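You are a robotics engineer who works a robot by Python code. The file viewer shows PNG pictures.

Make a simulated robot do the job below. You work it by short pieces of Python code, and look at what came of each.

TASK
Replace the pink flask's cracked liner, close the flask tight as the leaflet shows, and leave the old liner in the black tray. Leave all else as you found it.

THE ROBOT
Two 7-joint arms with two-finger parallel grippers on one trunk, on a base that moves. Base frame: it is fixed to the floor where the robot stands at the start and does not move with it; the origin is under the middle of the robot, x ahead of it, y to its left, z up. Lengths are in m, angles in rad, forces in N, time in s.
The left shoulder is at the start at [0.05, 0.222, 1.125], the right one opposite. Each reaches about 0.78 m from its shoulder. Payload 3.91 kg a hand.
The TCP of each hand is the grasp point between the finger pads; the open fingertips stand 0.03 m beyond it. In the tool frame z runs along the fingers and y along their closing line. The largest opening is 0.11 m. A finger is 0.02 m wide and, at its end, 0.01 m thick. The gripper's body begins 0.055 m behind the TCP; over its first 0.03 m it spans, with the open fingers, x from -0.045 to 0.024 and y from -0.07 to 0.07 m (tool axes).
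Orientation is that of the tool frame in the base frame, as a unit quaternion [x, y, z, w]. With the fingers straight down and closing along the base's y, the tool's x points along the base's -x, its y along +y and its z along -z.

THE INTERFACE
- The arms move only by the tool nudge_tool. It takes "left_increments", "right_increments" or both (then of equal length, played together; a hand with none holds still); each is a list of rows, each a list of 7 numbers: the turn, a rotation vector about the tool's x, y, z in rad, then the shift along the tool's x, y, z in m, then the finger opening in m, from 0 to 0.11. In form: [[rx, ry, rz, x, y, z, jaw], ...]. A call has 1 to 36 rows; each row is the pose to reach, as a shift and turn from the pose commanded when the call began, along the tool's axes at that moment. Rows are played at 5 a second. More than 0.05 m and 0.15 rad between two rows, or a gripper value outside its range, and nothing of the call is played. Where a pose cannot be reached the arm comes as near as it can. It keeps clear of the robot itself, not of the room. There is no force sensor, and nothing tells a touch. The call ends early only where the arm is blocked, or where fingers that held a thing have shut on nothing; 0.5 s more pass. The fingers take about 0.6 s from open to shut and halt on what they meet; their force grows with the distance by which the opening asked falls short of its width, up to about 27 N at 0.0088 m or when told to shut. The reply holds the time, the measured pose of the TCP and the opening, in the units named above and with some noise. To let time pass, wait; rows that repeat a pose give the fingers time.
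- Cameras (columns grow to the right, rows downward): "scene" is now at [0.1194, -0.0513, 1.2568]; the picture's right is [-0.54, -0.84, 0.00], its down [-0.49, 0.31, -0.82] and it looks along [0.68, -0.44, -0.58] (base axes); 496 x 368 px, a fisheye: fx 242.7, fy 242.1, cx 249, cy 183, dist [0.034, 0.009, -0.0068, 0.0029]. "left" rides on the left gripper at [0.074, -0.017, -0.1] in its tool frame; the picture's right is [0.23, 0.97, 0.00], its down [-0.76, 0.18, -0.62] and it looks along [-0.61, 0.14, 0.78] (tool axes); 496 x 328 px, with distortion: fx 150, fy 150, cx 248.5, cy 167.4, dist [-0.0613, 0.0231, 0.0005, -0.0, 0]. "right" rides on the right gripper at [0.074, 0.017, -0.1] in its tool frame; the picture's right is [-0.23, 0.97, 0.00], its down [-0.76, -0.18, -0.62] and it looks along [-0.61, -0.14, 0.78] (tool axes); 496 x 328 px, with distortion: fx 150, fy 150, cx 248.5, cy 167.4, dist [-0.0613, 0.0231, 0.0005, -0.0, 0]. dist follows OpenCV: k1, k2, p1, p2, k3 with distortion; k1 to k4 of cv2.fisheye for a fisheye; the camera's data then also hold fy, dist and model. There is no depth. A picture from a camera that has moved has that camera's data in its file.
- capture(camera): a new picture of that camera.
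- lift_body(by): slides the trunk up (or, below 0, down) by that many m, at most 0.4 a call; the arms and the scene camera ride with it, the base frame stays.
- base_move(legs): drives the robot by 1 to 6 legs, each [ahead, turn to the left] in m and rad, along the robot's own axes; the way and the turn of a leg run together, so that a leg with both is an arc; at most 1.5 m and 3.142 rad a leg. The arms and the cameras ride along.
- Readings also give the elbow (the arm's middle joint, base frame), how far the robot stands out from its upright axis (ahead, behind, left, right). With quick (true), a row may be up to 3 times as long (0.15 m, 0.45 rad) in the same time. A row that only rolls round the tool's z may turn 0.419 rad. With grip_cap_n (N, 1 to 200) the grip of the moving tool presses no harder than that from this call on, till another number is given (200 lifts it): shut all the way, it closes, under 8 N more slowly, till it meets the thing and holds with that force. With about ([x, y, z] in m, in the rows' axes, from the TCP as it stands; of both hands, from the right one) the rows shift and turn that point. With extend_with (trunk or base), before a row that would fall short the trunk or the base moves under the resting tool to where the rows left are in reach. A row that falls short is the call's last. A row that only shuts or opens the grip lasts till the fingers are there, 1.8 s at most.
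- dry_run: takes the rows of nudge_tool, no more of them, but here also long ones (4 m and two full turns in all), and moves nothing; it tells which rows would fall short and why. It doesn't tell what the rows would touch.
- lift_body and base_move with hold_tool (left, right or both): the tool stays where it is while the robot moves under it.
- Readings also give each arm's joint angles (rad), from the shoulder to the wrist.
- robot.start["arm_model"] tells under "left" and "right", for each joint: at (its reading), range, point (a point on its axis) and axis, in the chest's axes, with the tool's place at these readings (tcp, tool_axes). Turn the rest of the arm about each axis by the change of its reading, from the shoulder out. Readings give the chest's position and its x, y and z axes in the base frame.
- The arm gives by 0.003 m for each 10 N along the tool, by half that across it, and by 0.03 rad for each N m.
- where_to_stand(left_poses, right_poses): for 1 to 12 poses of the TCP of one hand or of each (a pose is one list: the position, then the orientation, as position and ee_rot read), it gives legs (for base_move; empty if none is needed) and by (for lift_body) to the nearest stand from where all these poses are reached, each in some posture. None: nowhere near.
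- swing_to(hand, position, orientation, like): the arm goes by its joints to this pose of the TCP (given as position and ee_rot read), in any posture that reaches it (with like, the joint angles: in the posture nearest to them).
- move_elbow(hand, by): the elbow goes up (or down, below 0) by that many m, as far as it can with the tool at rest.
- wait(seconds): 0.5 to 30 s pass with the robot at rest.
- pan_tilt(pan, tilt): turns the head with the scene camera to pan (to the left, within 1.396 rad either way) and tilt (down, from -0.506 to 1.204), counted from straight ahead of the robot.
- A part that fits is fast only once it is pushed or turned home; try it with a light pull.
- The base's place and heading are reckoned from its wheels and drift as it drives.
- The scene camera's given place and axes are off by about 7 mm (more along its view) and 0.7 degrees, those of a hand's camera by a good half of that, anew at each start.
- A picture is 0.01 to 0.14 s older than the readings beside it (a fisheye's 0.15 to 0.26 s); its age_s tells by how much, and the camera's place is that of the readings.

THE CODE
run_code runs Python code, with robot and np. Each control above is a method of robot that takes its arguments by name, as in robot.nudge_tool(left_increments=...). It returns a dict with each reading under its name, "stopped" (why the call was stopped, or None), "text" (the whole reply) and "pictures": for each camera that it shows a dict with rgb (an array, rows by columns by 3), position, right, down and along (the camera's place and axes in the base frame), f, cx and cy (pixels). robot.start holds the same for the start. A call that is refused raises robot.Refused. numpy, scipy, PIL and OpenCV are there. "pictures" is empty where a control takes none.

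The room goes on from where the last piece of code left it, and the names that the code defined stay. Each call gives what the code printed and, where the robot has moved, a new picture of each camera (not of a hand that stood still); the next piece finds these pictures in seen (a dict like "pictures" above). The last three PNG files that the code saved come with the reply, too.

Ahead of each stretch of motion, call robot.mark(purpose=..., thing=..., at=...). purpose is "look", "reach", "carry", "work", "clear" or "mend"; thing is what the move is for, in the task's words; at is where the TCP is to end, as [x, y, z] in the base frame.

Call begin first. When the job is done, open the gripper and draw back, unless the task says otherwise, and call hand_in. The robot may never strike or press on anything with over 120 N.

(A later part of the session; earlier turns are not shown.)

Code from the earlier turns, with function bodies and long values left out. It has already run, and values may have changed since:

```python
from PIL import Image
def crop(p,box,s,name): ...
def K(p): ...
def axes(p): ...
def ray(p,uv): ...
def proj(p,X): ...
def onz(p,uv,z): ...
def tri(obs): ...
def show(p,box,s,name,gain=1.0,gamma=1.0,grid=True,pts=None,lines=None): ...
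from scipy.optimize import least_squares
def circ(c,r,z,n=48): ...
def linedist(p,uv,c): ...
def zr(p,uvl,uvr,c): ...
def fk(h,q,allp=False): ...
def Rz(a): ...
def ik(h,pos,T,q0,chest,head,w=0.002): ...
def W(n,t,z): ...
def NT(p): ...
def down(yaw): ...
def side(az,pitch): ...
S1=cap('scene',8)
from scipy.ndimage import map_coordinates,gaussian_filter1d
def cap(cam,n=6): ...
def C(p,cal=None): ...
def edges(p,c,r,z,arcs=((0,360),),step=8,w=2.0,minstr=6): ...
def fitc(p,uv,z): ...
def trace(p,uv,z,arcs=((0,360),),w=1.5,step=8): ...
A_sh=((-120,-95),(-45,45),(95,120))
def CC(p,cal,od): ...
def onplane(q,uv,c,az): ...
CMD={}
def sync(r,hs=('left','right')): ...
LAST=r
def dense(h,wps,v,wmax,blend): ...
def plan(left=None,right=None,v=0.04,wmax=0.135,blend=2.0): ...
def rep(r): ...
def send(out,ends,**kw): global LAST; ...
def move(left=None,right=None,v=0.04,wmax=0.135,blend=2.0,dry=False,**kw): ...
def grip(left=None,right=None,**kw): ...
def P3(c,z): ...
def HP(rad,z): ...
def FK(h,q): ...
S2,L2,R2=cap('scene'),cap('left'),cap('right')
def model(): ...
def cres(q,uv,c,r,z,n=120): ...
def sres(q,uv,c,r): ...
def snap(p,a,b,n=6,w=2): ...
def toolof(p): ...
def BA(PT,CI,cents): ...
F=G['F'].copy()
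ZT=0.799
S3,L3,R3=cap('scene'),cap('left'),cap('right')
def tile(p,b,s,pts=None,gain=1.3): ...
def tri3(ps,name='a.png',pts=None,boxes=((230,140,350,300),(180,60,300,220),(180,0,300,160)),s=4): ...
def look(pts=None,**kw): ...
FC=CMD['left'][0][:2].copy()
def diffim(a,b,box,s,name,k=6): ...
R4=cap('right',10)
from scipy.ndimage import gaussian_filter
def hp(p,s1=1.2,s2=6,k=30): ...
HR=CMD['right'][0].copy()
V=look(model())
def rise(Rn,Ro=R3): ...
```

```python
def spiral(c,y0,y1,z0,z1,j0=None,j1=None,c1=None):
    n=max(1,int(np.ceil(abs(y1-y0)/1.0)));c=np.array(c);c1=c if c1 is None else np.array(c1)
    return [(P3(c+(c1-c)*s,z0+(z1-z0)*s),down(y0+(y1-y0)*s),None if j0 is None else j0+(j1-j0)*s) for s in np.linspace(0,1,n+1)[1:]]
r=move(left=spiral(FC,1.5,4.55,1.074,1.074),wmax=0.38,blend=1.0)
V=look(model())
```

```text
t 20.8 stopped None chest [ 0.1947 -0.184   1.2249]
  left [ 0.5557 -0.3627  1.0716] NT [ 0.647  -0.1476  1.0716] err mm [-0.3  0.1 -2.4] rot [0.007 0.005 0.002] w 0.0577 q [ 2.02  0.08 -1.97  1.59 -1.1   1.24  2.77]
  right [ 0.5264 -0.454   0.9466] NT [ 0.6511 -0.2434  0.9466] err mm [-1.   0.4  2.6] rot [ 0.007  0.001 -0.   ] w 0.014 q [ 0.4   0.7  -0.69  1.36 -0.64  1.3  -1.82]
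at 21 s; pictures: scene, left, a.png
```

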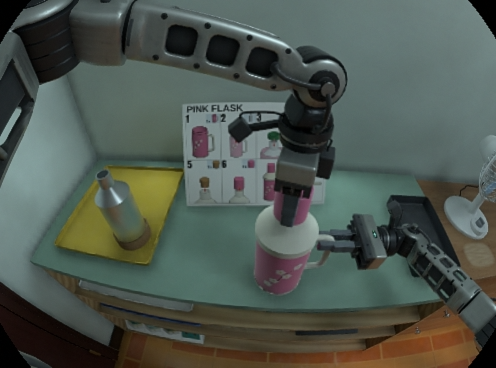

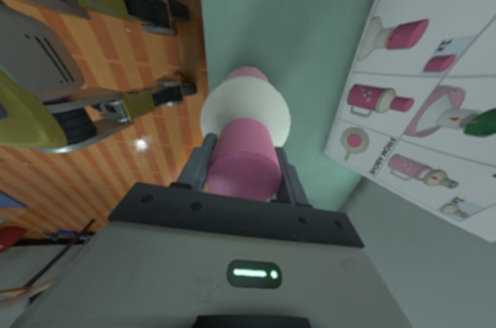

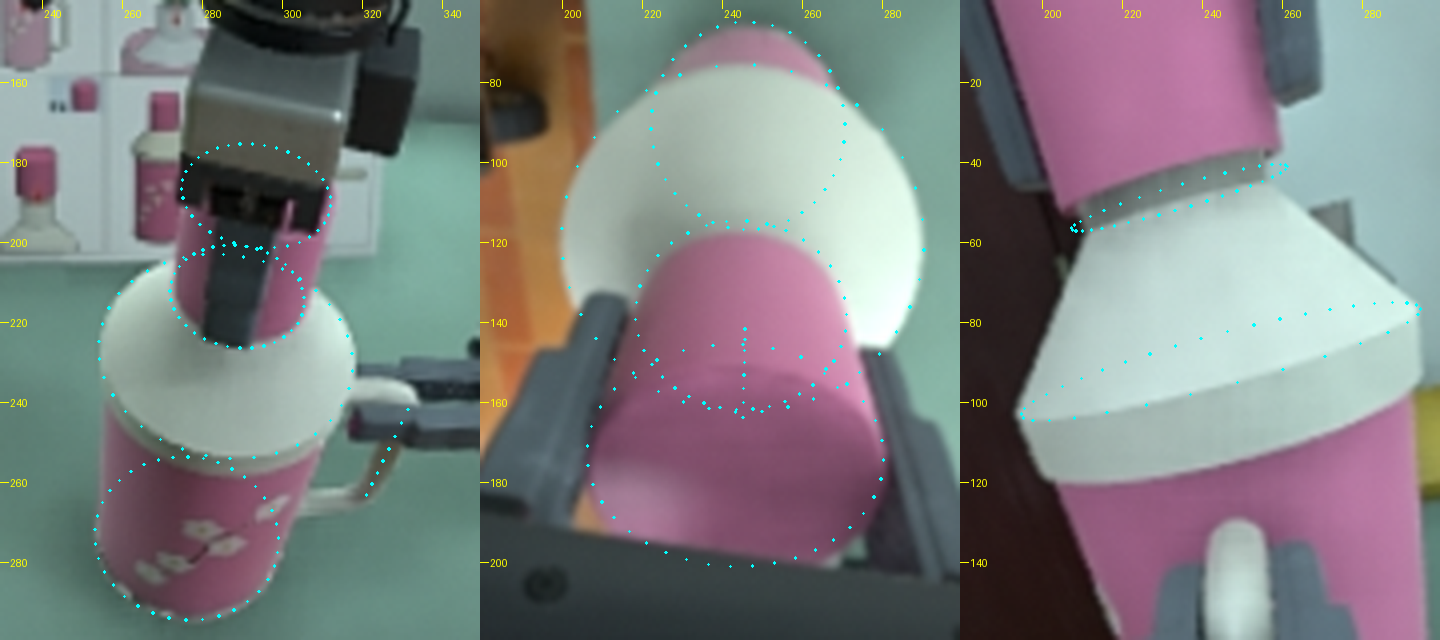

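```python
show(V[1],(320,0,496,250),5,'b.png',1.4,grid=False);Image.open('b.png').rotate(90,expand=True).save('b.png')
def regrip(c,y0,y1,z,jo,jc):
    grip(left=jo)
    move(left=spiral(c,y0,y1,CMD['left'][0][2],z),wmax=0.39,blend=1.0)
    return grip(left=jc)
try:
    r=regrip(FC,4.55,-0.2,1.071,0.074,0.045)
except robot.Refused as e: print('refused',e)
```

```text
t 21.6 stopped None chest [ 0.1943 -0.1836  1.225 ]
  left [ 0.5566 -0.3632  1.076 ] NT [ 0.648  -0.1477  1.076 ] err mm [ 0.8 -0.1  2. ] rot [-0.003  0.003  0.002] w 0.0738 q [ 2.02  0.08 -1.97  1.59 -1.1   1.24  2.77]
  right [ 0.5268 -0.454   0.9459] NT [ 0.6515 -0.2432  0.9459] err mm [-0.7  0.5  1.9] rot [ 0.006 -0.    -0.001] w 0.014 q [ 0.4   0.7  -0.69  1.36 -0.64  1.3  -1.83]
t 24.7 stopped None chest [ 0.1944 -0.1828  1.2245]
  left [ 0.5566 -0.3627  1.0724] NT [ 0.6478 -0.1473  1.0724] err mm [0.6 0.4 1.4] rot [-0.002 -0.    -0.003] w 0.0738 q [ 1.72  0.16 -1.62  1.6  -1.42  1.54 -1.89]
  right [ 0.5267 -0.454   0.9459] NT [ 0.6514 -0.2433  0.9459] err mm [-0.7  0.5  1.9] rot [ 0.006 -0.    -0.001] w 0.014 q [ 0.4   0.7  -0.69  1.36 -0.64  1.3  -1.82]
t 25.3 stopped None chest [ 0.1942 -0.1829  1.2245]
  left [ 0.5556 -0.363   1.0715] NT [ 0.647  -0.1479  1.0715] err mm [-0.2 -0.3  0.5] rot [-0.002 -0.    -0.003] w 0.0573 q [ 1.72  0.15 -1.62  1.59 -1.42  1.54 -1.89]
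  right [ 0.5267 -0.4538  0.9459] NT [ 0.6514 -0.2431  0.9459] err mm [-0.8  0.7  1.9] rot [ 0.006 -0.    -0.001] w 0.014 q [ 0.4   0.7  -0.69  1.36 -0.64  1.3  -1.82]
at 25 s; pictures: scene, left, b.png
```

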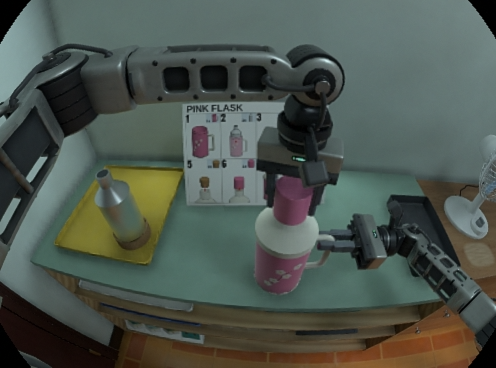

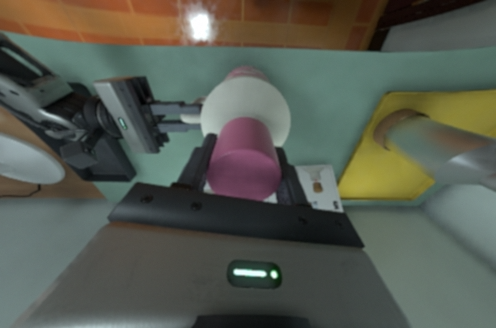

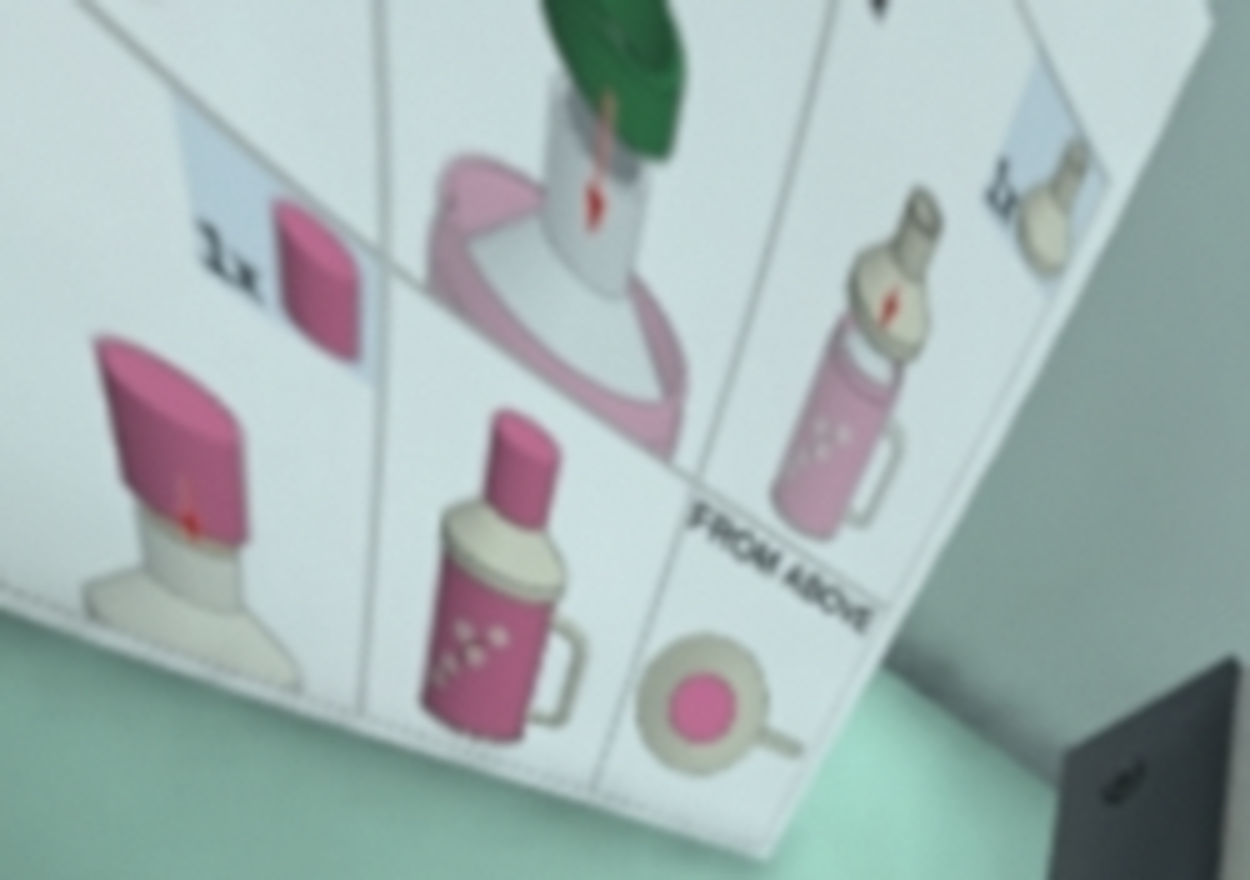

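```python
def zprof(p,r,z0,z1,ref=None,da=np.linspace(-.3,.3,7),top=4):
    q=C(ref or R3);a0=np.arctan2(*(q['position'][:2]-F)[::-1]);zs=np.arange(z0,z1,.0001);g=0
    for a in a0+da:
        xy=proj(q,np.c_[np.full(len(zs),F[0]+r*np.cos(a)),np.full(len(zs),F[1]+r*np.sin(a)),zs])
        v=np.stack([map_coordinates(p['rgb'][...,k],xy[:,::-1].T,order=1,mode='nearest') for k in range(3)],1)
        g=g+gaussian_filter1d(v,5,axis=0,order=1,mode='nearest')
    g=np.linalg.norm(g,axis=1)/len(da)*10
    from scipy.signal import find_peaks
    i,_=find_peaks(g,height=4);i=sorted(sorted(i,key=lambda k:-g[k])[:top])
    return [(round(float(zs[k]),4),int(g[k])) for k in i]
print('ref cup',zprof(R3,.0289,1.026,1.045),'ref skirt',zprof(R3,.0584,.97,1.0))
r=move(left=spiral(FC,-0.2,2.0,1.073,1.076),wmax=0.38,blend=1.0)
V=look(model());print(zprof(V[2],.0289,1.026,1.045),zprof(V[2],.0584,.97,1.0))
```

```text
ref cup [(1.0263, 28), (1.029, 23), (1.0375, 9), (1.0401, 7)] ref skirt [(0.9746, 46), (0.9909, 27)]
t 27.2 stopped None chest [ 0.1942 -0.1829  1.2236]
  left [ 0.5558 -0.3625  1.0737] NT [ 0.647  -0.1474  1.0737] err mm [-0.2  0.3 -2.3] rot [0.003 0.003 0.003] w 0.0573 q [ 1.83  0.14 -1.73  1.59 -1.32  1.45  0.29]
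  right [ 0.5273 -0.4537  0.946 ] NT [ 0.6519 -0.2428  0.946 ] err mm [-0.3  1.   2. ] rot [ 0.011  0.003 -0.001] w 0.014 q [ 0.4   0.7  -0.69  1.37 -0.63  1.3  -1.82]
[(1.0264, 16), (1.0294, 8), (1.0335, 32)] [(0.9747, 45), (0.9909, 26)]
at 27 s; pictures: scene, right, left, a.png
```

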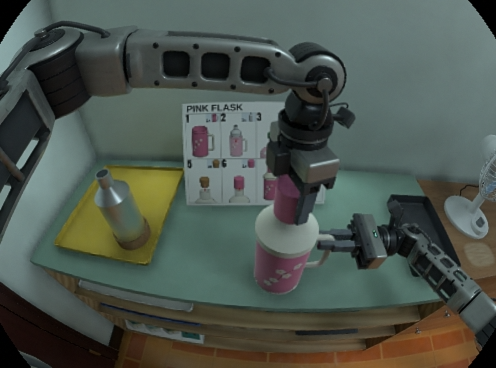

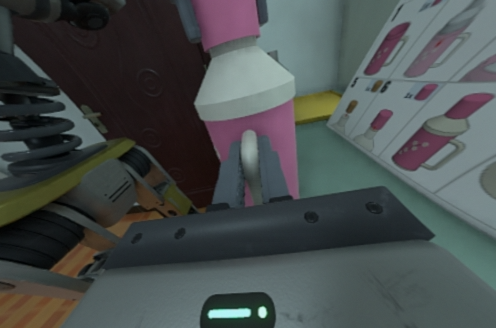

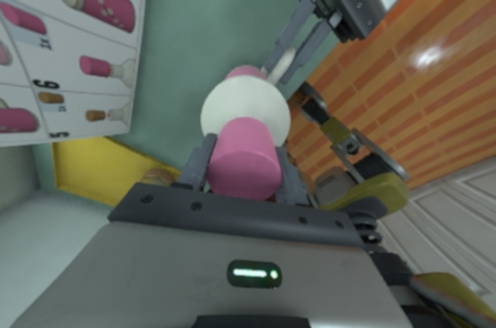

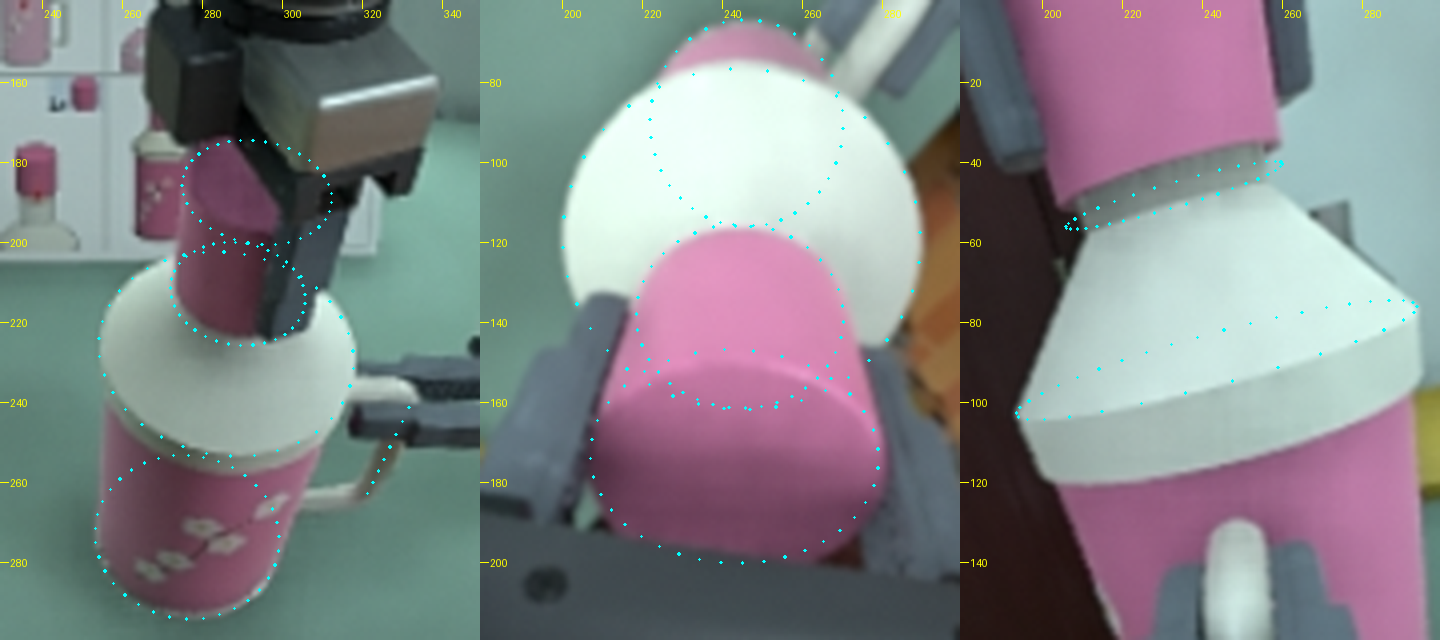

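```python
r=move(left=spiral(FC,2.0,4.72,1.0765,1.0785),wmax=0.38,blend=1.0)
V=look(model());print(zprof(V[2],.0289,1.026,1.05),zprof(V[2],.0584,.97,1.0))
```

```text
t 29.6 stopped None chest [ 0.1948 -0.1819  1.2242]
  left [ 0.5582 -0.3632  1.0798] NT [ 0.6495 -0.1472  1.0798] err mm [2.3 0.5 1.3] rot [-0.003  0.002  0.001] w 0.06 q [ 2.05  0.08 -1.99  1.58 -1.06  1.23  2.91]
  right [ 0.5269 -0.4537  0.9458] NT [ 0.6515 -0.2429  0.9458] err mm [-0.7  0.8  1.8] rot [ 0.01   0.001 -0.001] w 0.014 q [ 0.4   0.7  -0.69  1.36 -0.64  1.3  -1.82]
[(1.0264, 8), (1.0313, 4), (1.0349, 14), (1.0391, 34)] [(0.9747, 48), (0.9909, 27)]
at 30 s; pictures: scene, right, left, a.png
```

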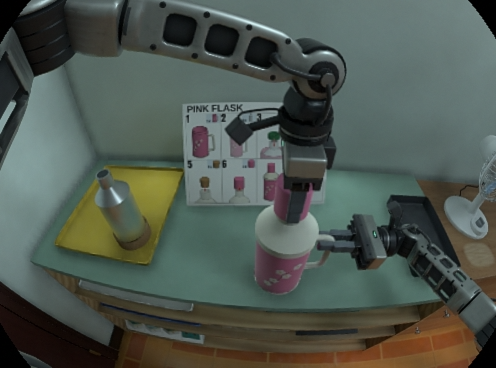

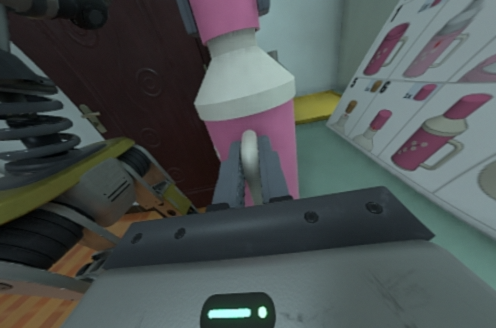

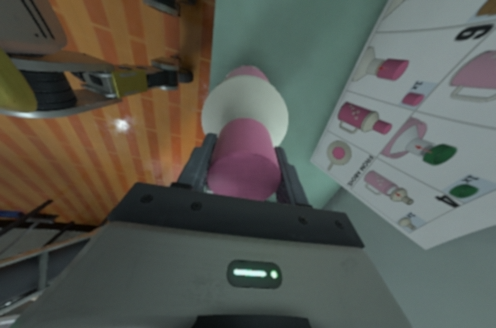

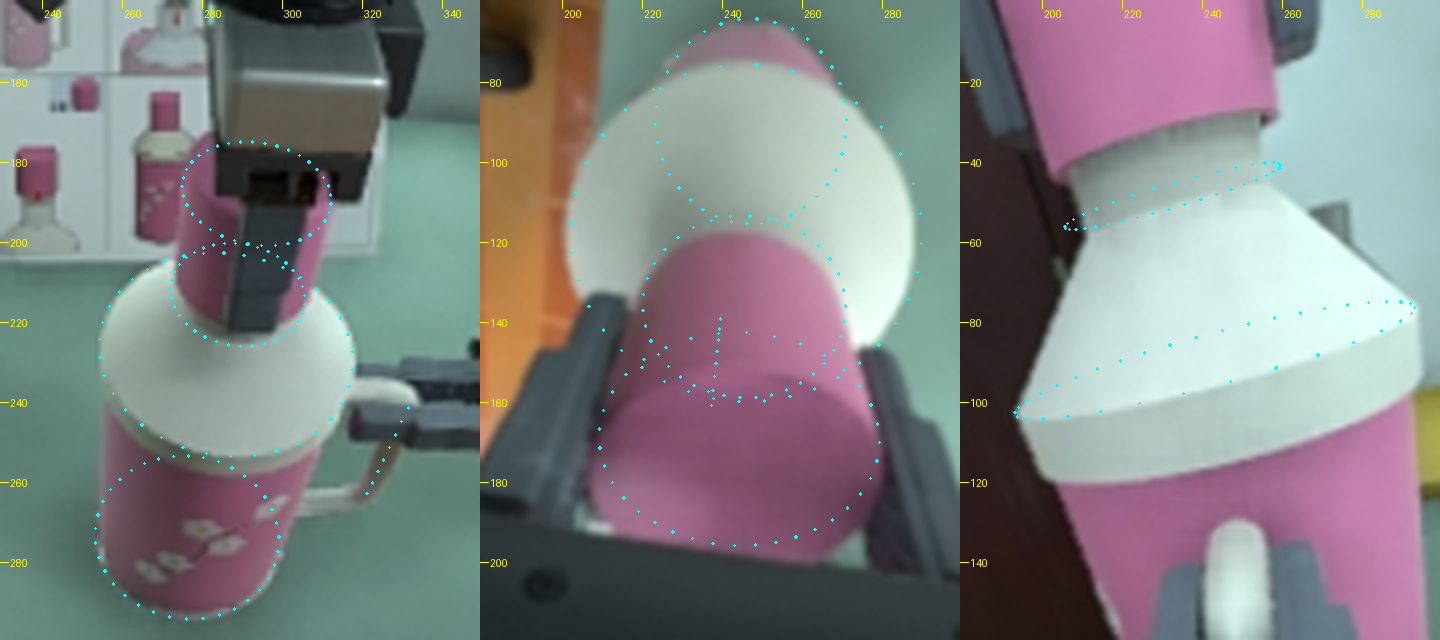

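```python
CUP=W(0.75,0.10,0)[:2];zc=ZT+0.0407
robot.mark(purpose='carry',thing="pink flask's cup",at=P3(CUP,zc).tolist())
wp=[(P3(FC,1.11),down(4.72),None,.02),(P3(FC,1.16),down(4.6)),(W(.70,-.02,1.13),down(4.0)),(W(.745,.085,1.0),down(3.4)),(P3(CUP,.89),down(3.14)),(P3(CUP,zc+.012),down(3.14),None,.025),(P3(CUP,zc-.001),down(3.14),None,.008)]
pa=move(left=wp,dry=True)
r=move(left=wp)
V=look(circ(CUP,.0289,ZT),boxes=((140,130,260,290),(180,60,300,220),(180,0,300,160)))
```

```text
20 rows every row is in reach
t 33.9 stopped None chest [ 0.1946 -0.1819  1.224 ]
  left [ 0.7403 -0.1667  0.8403] NT [0.7522 0.1003 0.8403] err mm [2.2 0.3 1.6] rot [-0.003 -0.005  0.006] w 0.0571 q [ 1.45  0.56 -2.06  1.29 -1.52  1.    0.77]
  right [ 0.5268 -0.4539  0.9458] NT [ 0.6515 -0.2431  0.9458] err mm [-0.7  0.6  1.8] rot [ 0.009 -0.001 -0.   ] w 0.014 q [ 0.4   0.7  -0.69  1.36 -0.64  1.3  -1.82]
at 34 s; pictures: scene, left, a.png
```

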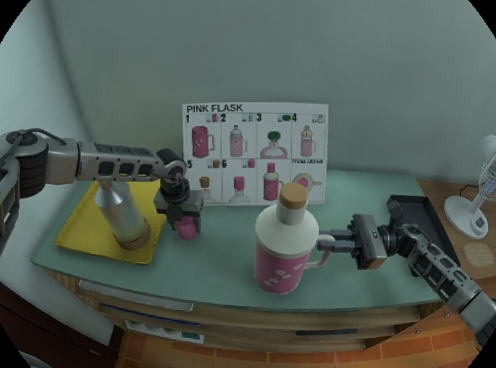

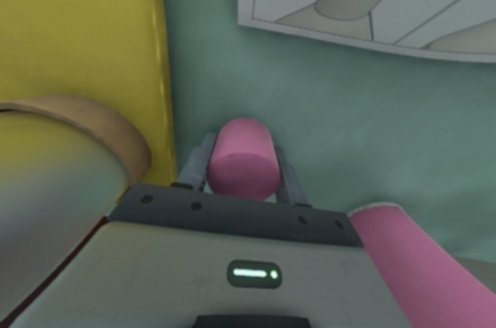

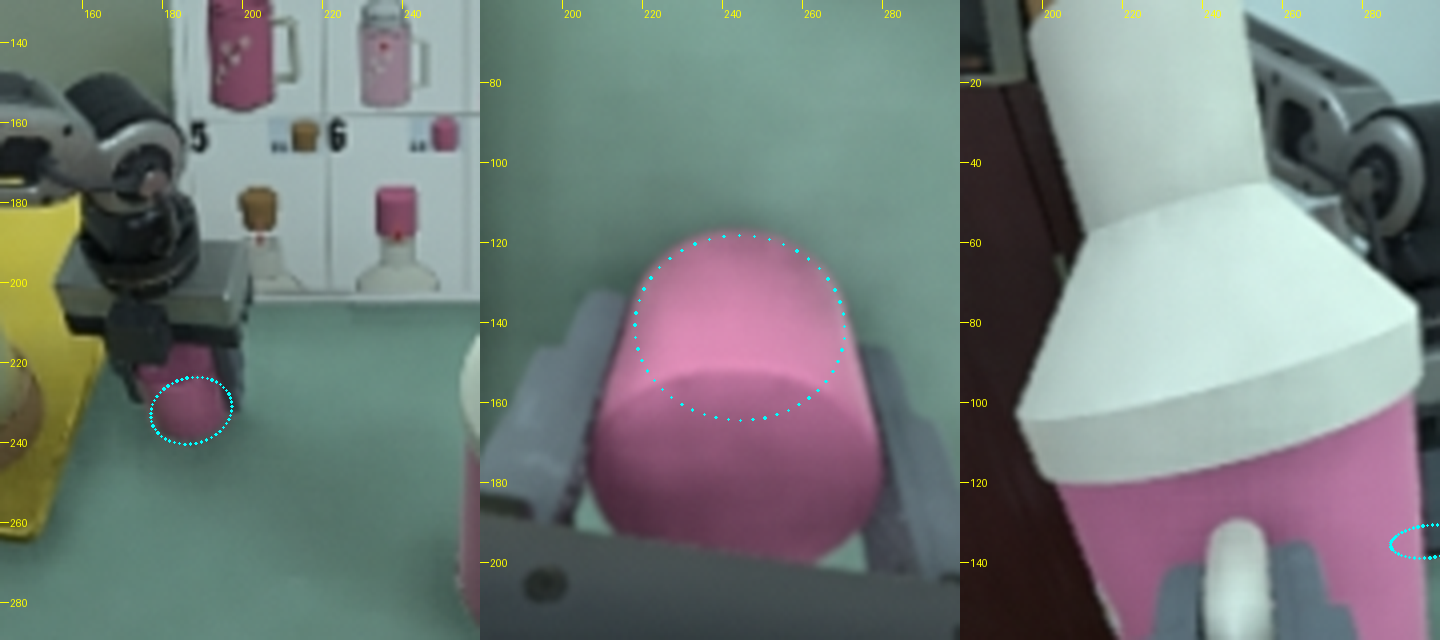

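```python
S5=cap('scene',10);R5=cap('right',8)
CUPPOSE=[CMD['left'][0].copy(),CMD['left'][1].copy()];CUPMEAS=np.array(r['left_position'])
print('cup drift',tri([(C(S1),(101.7,173.6)),(C(R2),(268.7,51))])[0])
tri3((S5,R5),boxes=((265,175,320,235),(180,0,235,60)),s=13)
q=C(R5)
for a,b in [((198.5,12),(209,52)),((250.5,3),(255.5,40))]:
    e=snap(R5,a,b,5);print([round(linedist(q,uv,F),4) for uv in e])
def armclear(h,q):
    ch=np.array(LAST['chest position']);A=np.array(LAST['chest axes']).T
    pts=fk(h,q,True)[2]@A.T+ch;seg=np.linspace(pts[3],pts[5],30);m=W(.716,.255,1.033)
    return NT(pts[3]).round(3),np.linalg.norm(seg-m,axis=1).min()
print(armclear('left',r['left_joint angles']))
```

```text
cup drift [ 0.759  -0.0097  1.0326]
[np.float64(0.0243), np.float64(0.0246), np.float64(0.0251), np.float64(0.0251), np.float64(0.0249)]
[np.float64(0.025), np.float64(0.025), np.float64(0.0254), np.float64(0.025), np.float64(0.025)]
(array([0.561, 0.256, 1.182]), np.float64(0.11554239723358851))
at 34 s; pictures: a.png
```

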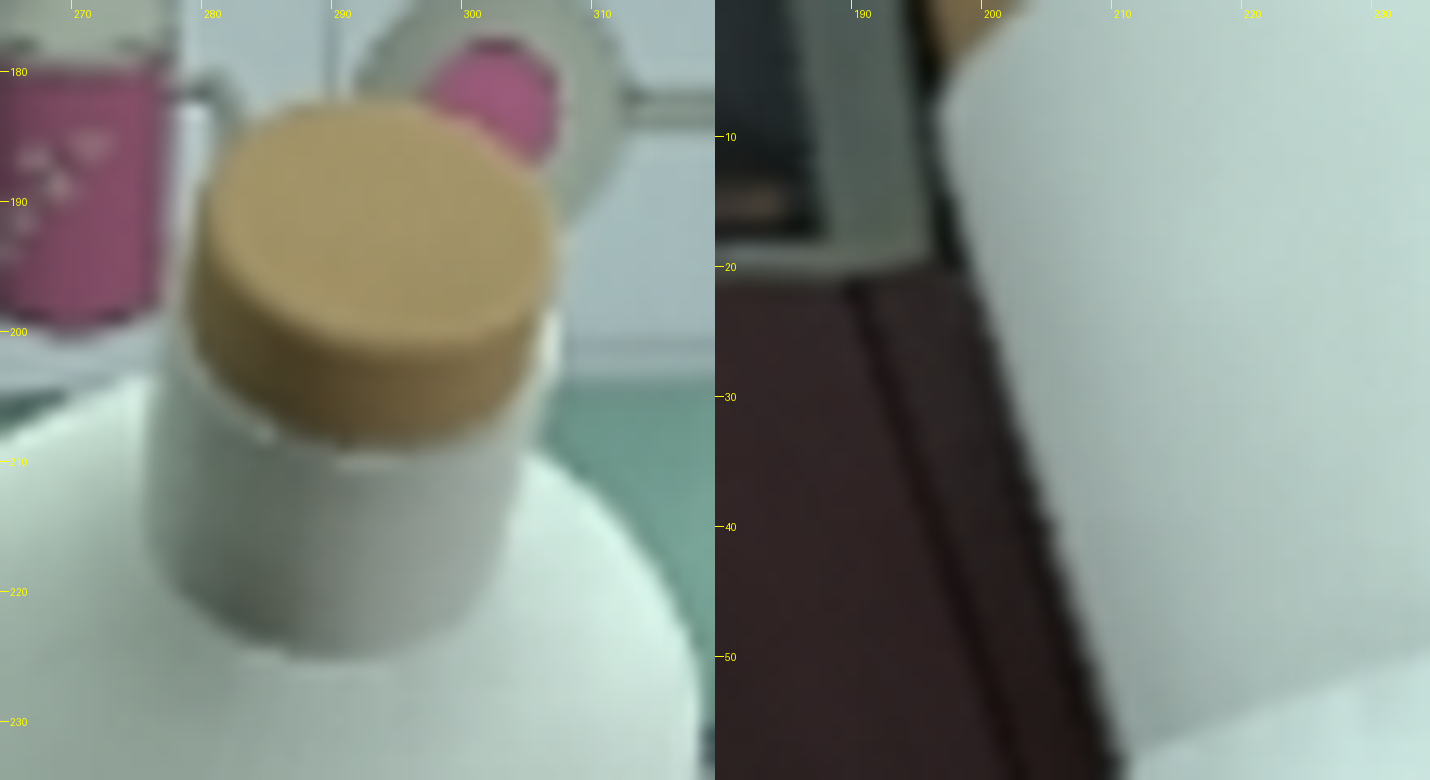

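```python
def fitrz(p,uv,c,r0,z0):
    s=least_squares(lambda x:cres(C(p),np.array(uv,float),np.array(c),x[0],x[1]),[r0,z0],x_scale=.001);return s.x,np.abs(s.fun).max()
print('cork top',fitrz(S5,trace(S5,[(280.3,190),(292,182.2),(307.3,193.5),(295.5,201.3)],1.08),F,.021,1.08))
print('neck top',fitrz(S5,[(278.3,201),(285,208.3),(293,210.6),(303.5,207.3),(307.7,201)],F,.025,1.06))
print('neck bot',fitrz(S5,[(275.5,214),(283,224),(291,225.6),(301,221)],F,.025,1.03))
print(zr(C(R5),(196.6,8.5),(211,58),F))
e=trace(S5,[(254.3,226),(262,210.3),(317.7,229),(288,253.6),(266,248)],.991,A_sh);print(fitc(S5,e,.9911),F)
```

```text
cork top (array([0.0214, 1.0808]), np.float64(0.8304718748896031))
neck top (array([0.0253, 1.065 ]), np.float64(1.26320052958683))
neck bot (array([0.0234, 1.0233]), np.float64(0.5683068493364054))
[[0.024  1.0645]
 [0.0246 1.0266]]
(array([ 0.5559, -0.3634]), np.float64(0.05850291349531751)) [ 0.5566 -0.3622]
at 34 s; pictures: none, as the robot has not moved
```

```python
F0=F.copy();FN=np.array([0.5559,-0.3629])
robot.mark(purpose='clear',thing="pink flask's cup",at=P3(CUP,.92).tolist())
grip(left=0.078)
robot.mark(purpose='reach',thing="pink flask's cork",at=P3(FN,1.097).tolist())
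FC=FN-W(.0012,.0003,0)[:2]
wp=[(P3(CUP,.93),down(3.14)),(W(.73,.055,1.07),),(W(.675,-.075,1.15),),(P3(FC,1.15),None,.07),(P3(FC,1.096),None,.062,.018)]
r=move(left=wp)
V=look(np.vstack([circ(FN,.0214,1.082),circ(FN,.0584,.991)]))
```

```text
t 34.5 stopped None chest [ 0.1947 -0.1819  1.2239]
  left [ 0.7398 -0.1655  0.8377] NT [0.7513 0.1012 0.8377] err mm [ 1.3  1.2 -1. ] rot [-0.006 -0.003  0.006] w 0.0781 q [ 1.44  0.56 -2.06  1.29 -1.52  1.    0.77]
  right [ 0.5268 -0.4539  0.9458] NT [ 0.6515 -0.2431  0.9458] err mm [-0.7  0.6  1.8] rot [ 0.008 -0.002 -0.001] w 0.014 q [ 0.4   0.7  -0.69  1.36 -0.64  1.3  -1.82]
t 38.4 stopped None chest [ 0.1947 -0.1819  1.2244]
  left [ 0.5564 -0.3623  1.0956] NT [ 0.6475 -0.147   1.0956] err mm [ 1.5  1.  -0.4] rot [-0.006 -0.003  0.006] w 0.0626 q [ 1.96  0.12 -1.83  1.59 -1.18  1.37  1.4 ]
  right [ 0.5268 -0.4539  0.9458] NT [ 0.6515 -0.2431  0.9458] err mm [-0.7  0.6  1.8] rot [ 0.008  0.    -0.003] w 0.014 q [ 0.4   0.7  -0.69  1.36 -0.64  1.3  -1.83]
at 38 s; pictures: scene, left, a.png
```

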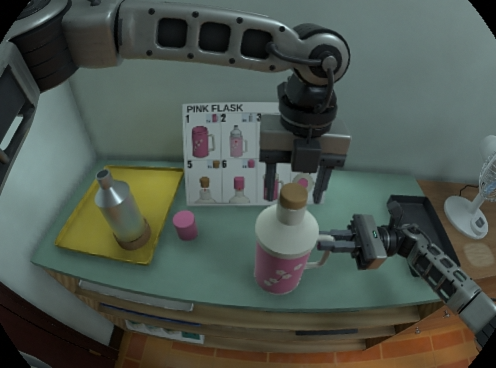

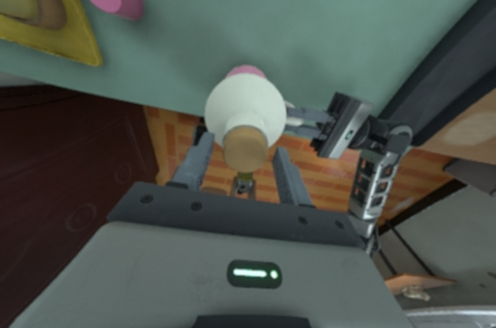

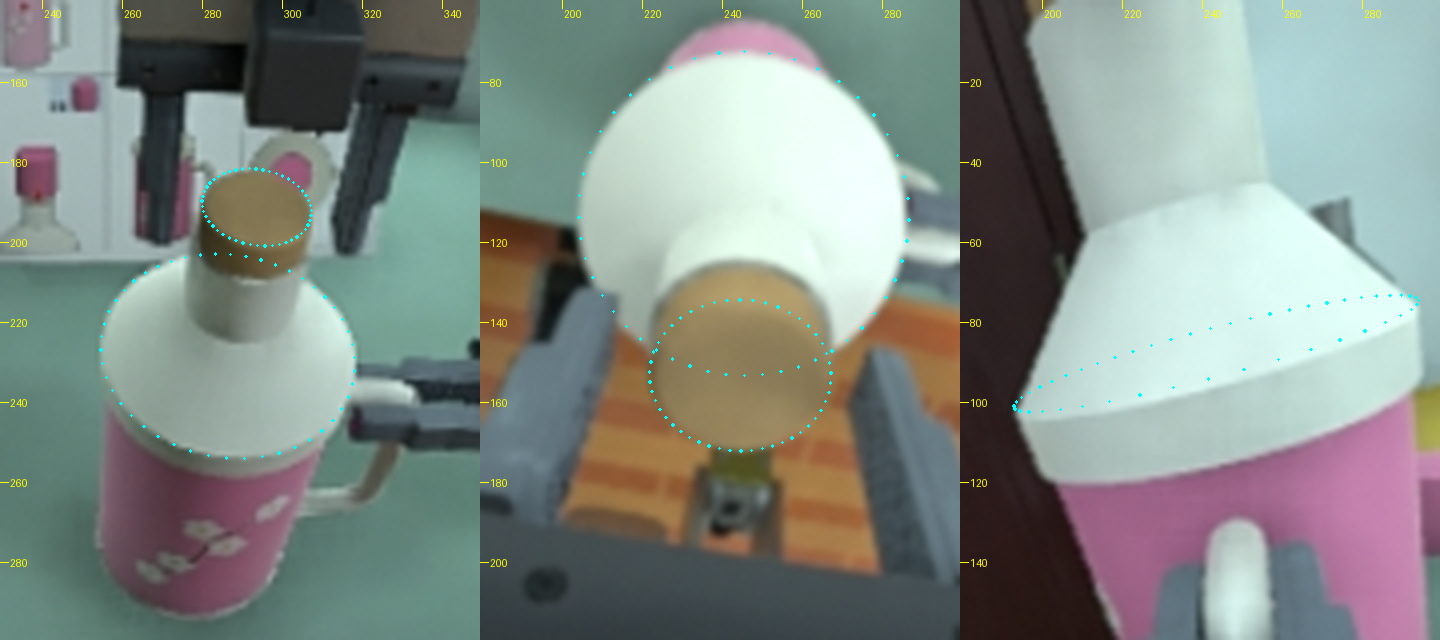

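```python
L6=V[1];S6=V[0]
r=move(left=[(P3(FC,1.0975),None,.054)],blend=0.0)
r=grip(left=0.025)
assert r['left_width']<0.046
CORKZ=r['left_position'][2];L6g=cap('left')
robot.mark(purpose='work',thing="pink flask's cork",at=P3(FN,1.11).tolist())
r=move(left=[(P3(FC,1.110),)],v=0.004)
V=look(np.vstack([circ(FN,.0214,1.082),circ(FN,.0584,.991)]))
```

```text
t 39.1 stopped None chest [ 0.1947 -0.1819  1.2244]
  left [ 0.5555 -0.362   1.097 ] NT [ 0.6465 -0.147   1.097 ] err mm [ 0.5  1.  -0.5] rot [-0.006 -0.003  0.006] w 0.054 q [ 1.97  0.13 -1.83  1.59 -1.18  1.37  1.4 ]
  right [ 0.5268 -0.4539  0.9458] NT [ 0.6515 -0.2431  0.9458] err mm [-0.7  0.6  1.8] rot [ 0.008  0.    -0.003] w 0.014 q [ 0.4   0.7  -0.69  1.36 -0.64  1.3  -1.82]
t 39.7 stopped None chest [ 0.1947 -0.182   1.2244]
  left [ 0.5555 -0.362   1.097 ] NT [ 0.6465 -0.147   1.097 ] err mm [ 0.5  1.  -0.5] rot [-0.006 -0.003  0.006] w 0.042 q [ 1.97  0.13 -1.83  1.59 -1.18  1.37  1.4 ]
  right [ 0.5268 -0.4538  0.9459] NT [ 0.6514 -0.243   0.9459] err mm [-0.7  0.7  1.9] rot [ 0.008  0.    -0.003] w 0.014 q [ 0.4   0.7  -0.69  1.36 -0.64  1.3  -1.82]
t 41.0 stopped None chest [ 0.1947 -0.1819  1.2244]
  left [ 0.5555 -0.3617  1.1102] NT [ 0.6464 -0.1467  1.1102] err mm [0.4 1.3 0.2] rot [-0.006 -0.003  0.006] w 0.042 q [ 1.98  0.13 -1.81  1.58 -1.16  1.4   1.39]
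  right [ 0.5267 -0.454   0.9458] NT [ 0.6514 -0.2433  0.9458] err mm [-0.7  0.5  1.8] rot [0.008 0.    0.001] w 0.014 q [ 0.4   0.7  -0.69  1.36 -0.64  1.3  -1.83]
at 41 s; pictures: scene, left, a.png
```

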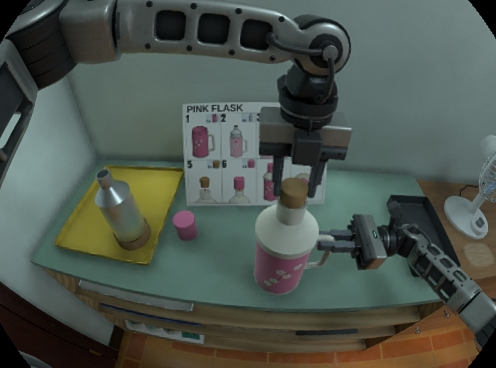

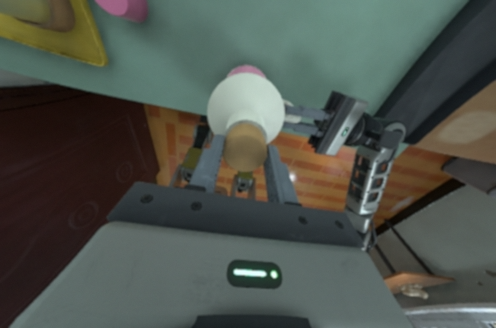

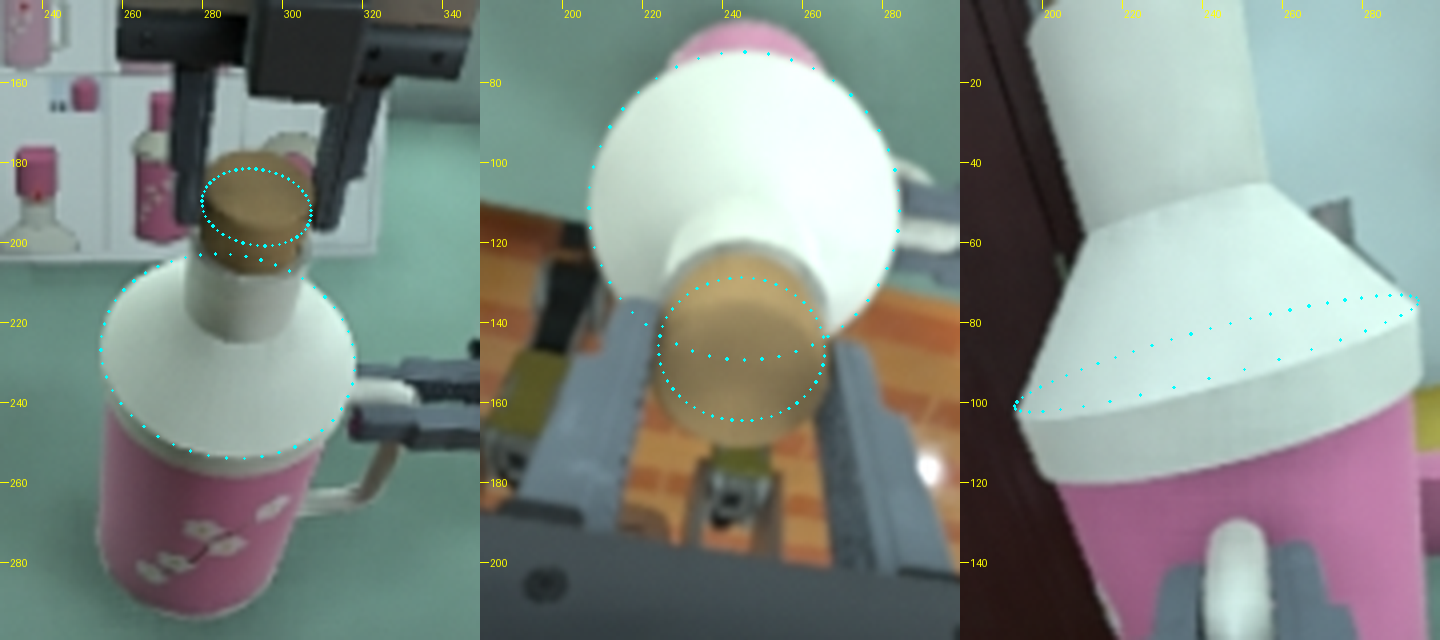

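```python
CORK=W(0.63,0.115,0)[:2]
robot.mark(purpose='carry',thing="pink flask's cork",at=P3(CORK,.857).tolist())
r=move(left=[(P3(FC,1.145),)],v=0.02)
V=look(boxes=((265,150,325,230),(215,100,275,180),(180,0,240,80)),s=8)
```

```text
t 42.2 stopped None chest [ 0.1946 -0.182   1.2244]
  left [ 0.5549 -0.3632  1.1446] NT [ 0.6464 -0.1483  1.1446] err mm [ 0.4 -0.3 -0.4] rot [-0.006 -0.003  0.006] w 0.042 q [ 2.03  0.13 -1.76  1.54 -1.11  1.47  1.36]
  right [ 0.5267 -0.454   0.9458] NT [ 0.6514 -0.2433  0.9458] err mm [-0.7  0.5  1.8] rot [ 0.008 -0.002 -0.001] w 0.014 q [ 0.4   0.7  -0.69  1.36 -0.64  1.3  -1.83]
at 42 s; pictures: scene, left, a.png
```

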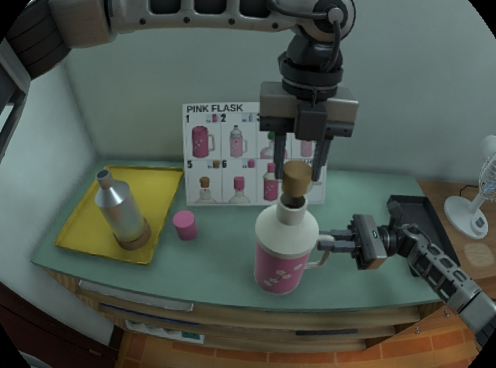

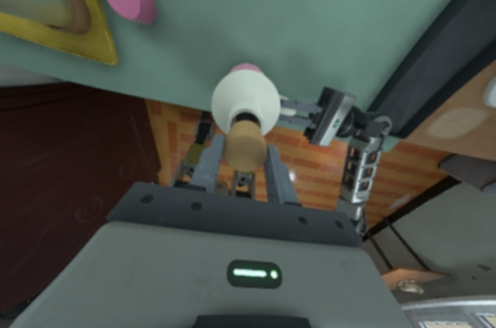

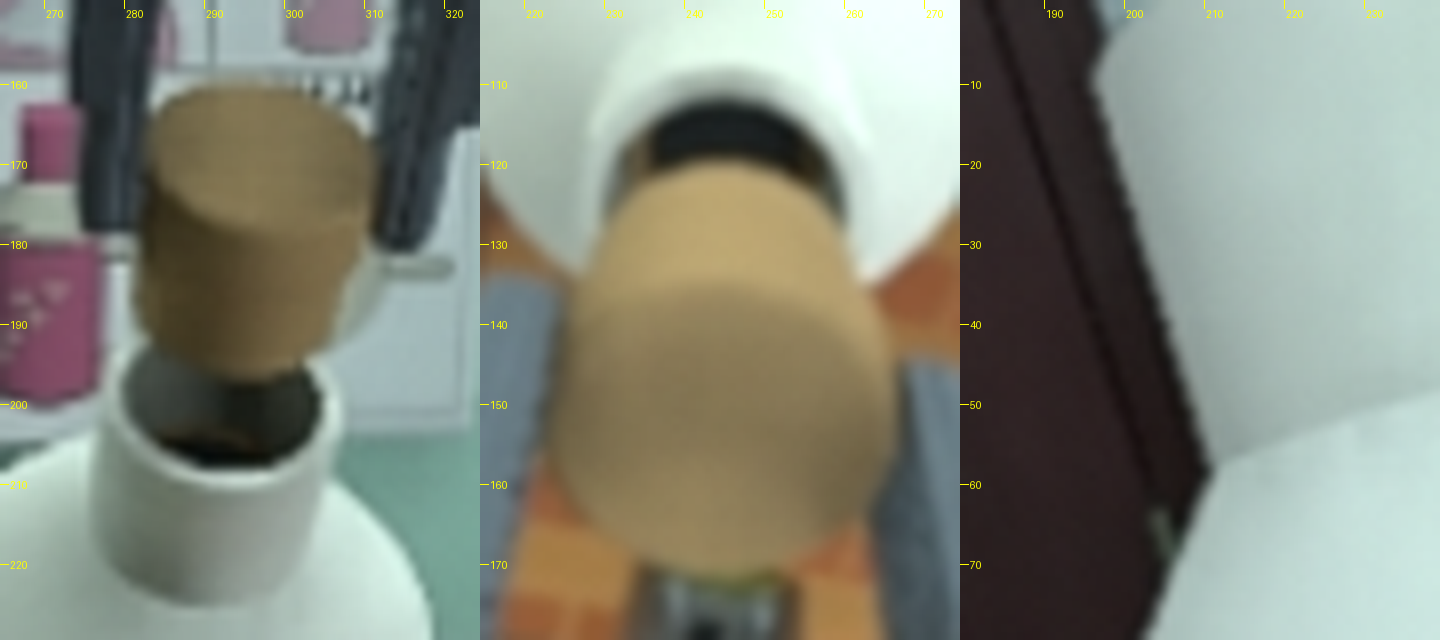

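```python
def fitm(obs,c0,r0,z0,fix={}):
    def f(x):
        d=dict(zip('xyrz',x))
        return np.concatenate([cres(C(p),np.array(uv,float),x[:2],x[2],x[3]) for p,uv in obs]+[[(d[k]-v)*1e4 for k,v in fix.items()]])
    s=least_squares(f,[*c0,r0,z0],x_scale=.001,loss='soft_l1',f_scale=.5);return s.x,round(float(np.sqrt((s.fun**2).mean())),2)
S7,L7=V[0],V[1]
print('top',fitm([(S7,[(282.3,167),(295,159.5),(311.5,171),(298,178.3)]),(L7,[(245,134.8),(245,171.3),(223,153),(266.7,153)])],FN,.021,1.13))
print('bot',fitm([(S7,[(281.3,188),(285,193.8),(295,196.8),(303,194.3),(305.8,191)]),(L7,[(245,119.5),(236,121.8),(230,128),(254,122),(259.7,128)])],FN,.019,1.09))
print('neck in',fitm([(S7,[(279.6,198.5),(283,204.5),(293,208),(302,205),(304.7,200)]),(L7,[(245,107.5),(234,112.5),(230,122),(256,112.5),(260.5,123)])],FN,.021,1.065))
print(toolof(L7)[0])
```

```text
top (array([ 0.5547, -0.3625,  0.0213,  1.1279]), 0.48)
bot (array([ 0.556 , -0.3623,  0.0191,  1.0886]), 0.21)
neck in (array([ 0.5588, -0.3633,  0.0203,  1.0617]), 0.43)
[ 0.5552 -0.3618  1.1453]
at 42 s; pictures: none, as the robot has not moved
```

```python
ZT=0.7995;zk=ZT+0.0565
wp=[(W(.64,-.07,1.135),down(2.8)),(W(.632,.04,1.04),down(2.1)),(P3(CORK,.92),down(1.5)),(P3(CORK,zk+.012),down(1.3),None,.025),(P3(CORK,zk-.001),down(1.3),None,.008)]
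r=move(left=wp)
V=look(circ(CORK,.019,ZT),boxes=((120,170,240,330),(180,60,300,220),(180,0,300,160)))
```

```text
t 45.9 stopped None chest [ 0.1943 -0.1822  1.2249]
  left [ 0.6309 -0.1121  0.8552] NT [0.6306 0.1136 0.8552] err mm [ 0.6 -1.4  0.2] rot [ 0.001 -0.001  0.004] w 0.042 q [ 1.5   0.85 -2.12  1.89 -1.83  1.02 -0.7 ]
  right [ 0.5266 -0.454   0.9458] NT [ 0.6513 -0.2433  0.9458] err mm [-0.8  0.4  1.8] rot [ 0.006 -0.    -0.001] w 0.014 q [ 0.4   0.7  -0.69  1.36 -0.64  1.3  -1.83]
at 46 s; pictures: scene, left, a.png
```

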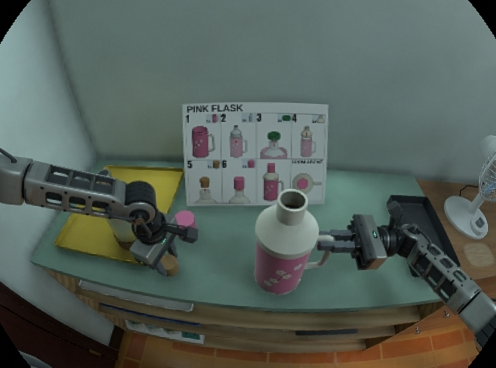

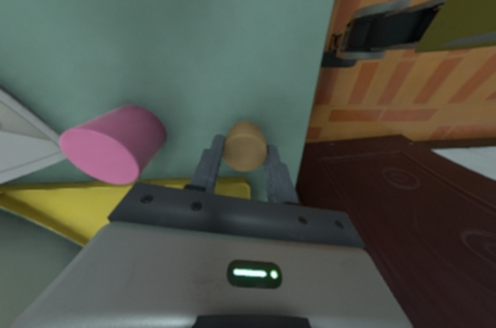

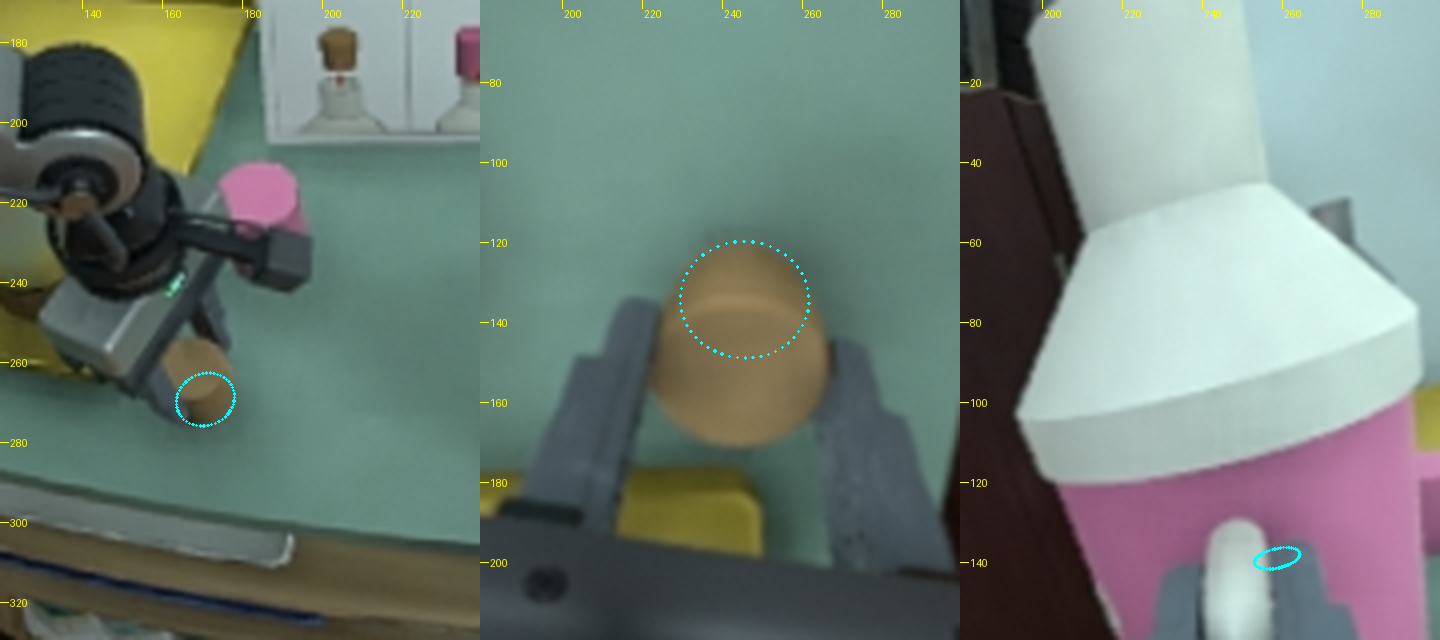

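```python
CORKPOSE=[CMD['left'][0].copy(),CMD['left'][1].copy()];S8=V[0];R8=V[2];L8=V[1]
robot.mark(purpose='clear',thing="pink flask's cork",at=P3(CORK,.92).tolist())
grip(left=0.066)
robot.mark(purpose='reach',thing="pink flask's shoulder",at=P3(FN,1.061).tolist())
FC=FN-W(.0004,0,0)[:2]
wp=[(P3(CORK,.90),down(1.2)),(W(.632,.06,1.04),down(0.4)),(W(.64,-.06,1.125),down(-.5)),(P3(FC,1.12),down(-1.0),.076),(P3(FC,1.0615),down(-1.15),.074,.02)]
r=move(left=wp)
V=look(np.vstack([circ(FN,.025,1.0645),circ(FN,.0584,.991)]))
```

```text
t 46.5 stopped None chest [ 0.1945 -0.1822  1.2247]
  left [ 0.6308 -0.1106  0.8537] NT [0.63   0.1149 0.8537] err mm [ 0.  -0.1 -1.3] rot [ 0.001 -0.001  0.004] w 0.0659 q [ 1.5   0.85 -2.13  1.89 -1.83  1.02 -0.7 ]
  right [ 0.5266 -0.4541  0.9458] NT [ 0.6514 -0.2434  0.9458] err mm [-0.8  0.3  1.8] rot [ 0.007 -0.001 -0.002] w 0.014 q [ 0.4   0.7  -0.69  1.36 -0.64  1.3  -1.83]
t 51.7 stopped None chest [ 0.1942 -0.1828  1.2252]
  left [ 0.5571 -0.3618  1.0618] NT [ 0.648  -0.1462  1.0618] err mm [1.1 1.4 0.3] rot [-0.002  0.001  0.001] w 0.0729 q [ 1.77  0.15 -1.71  1.6  -1.38  1.46 -2.85]
  right [ 0.5266 -0.4541  0.9458] NT [ 0.6514 -0.2434  0.9458] err mm [-0.8  0.3  1.8] rot [0.008 0.    0.001] w 0.014 q [ 0.4   0.7  -0.69  1.36 -0.64  1.3  -1.82]
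at 52 s; pictures: scene, left, a.png
```

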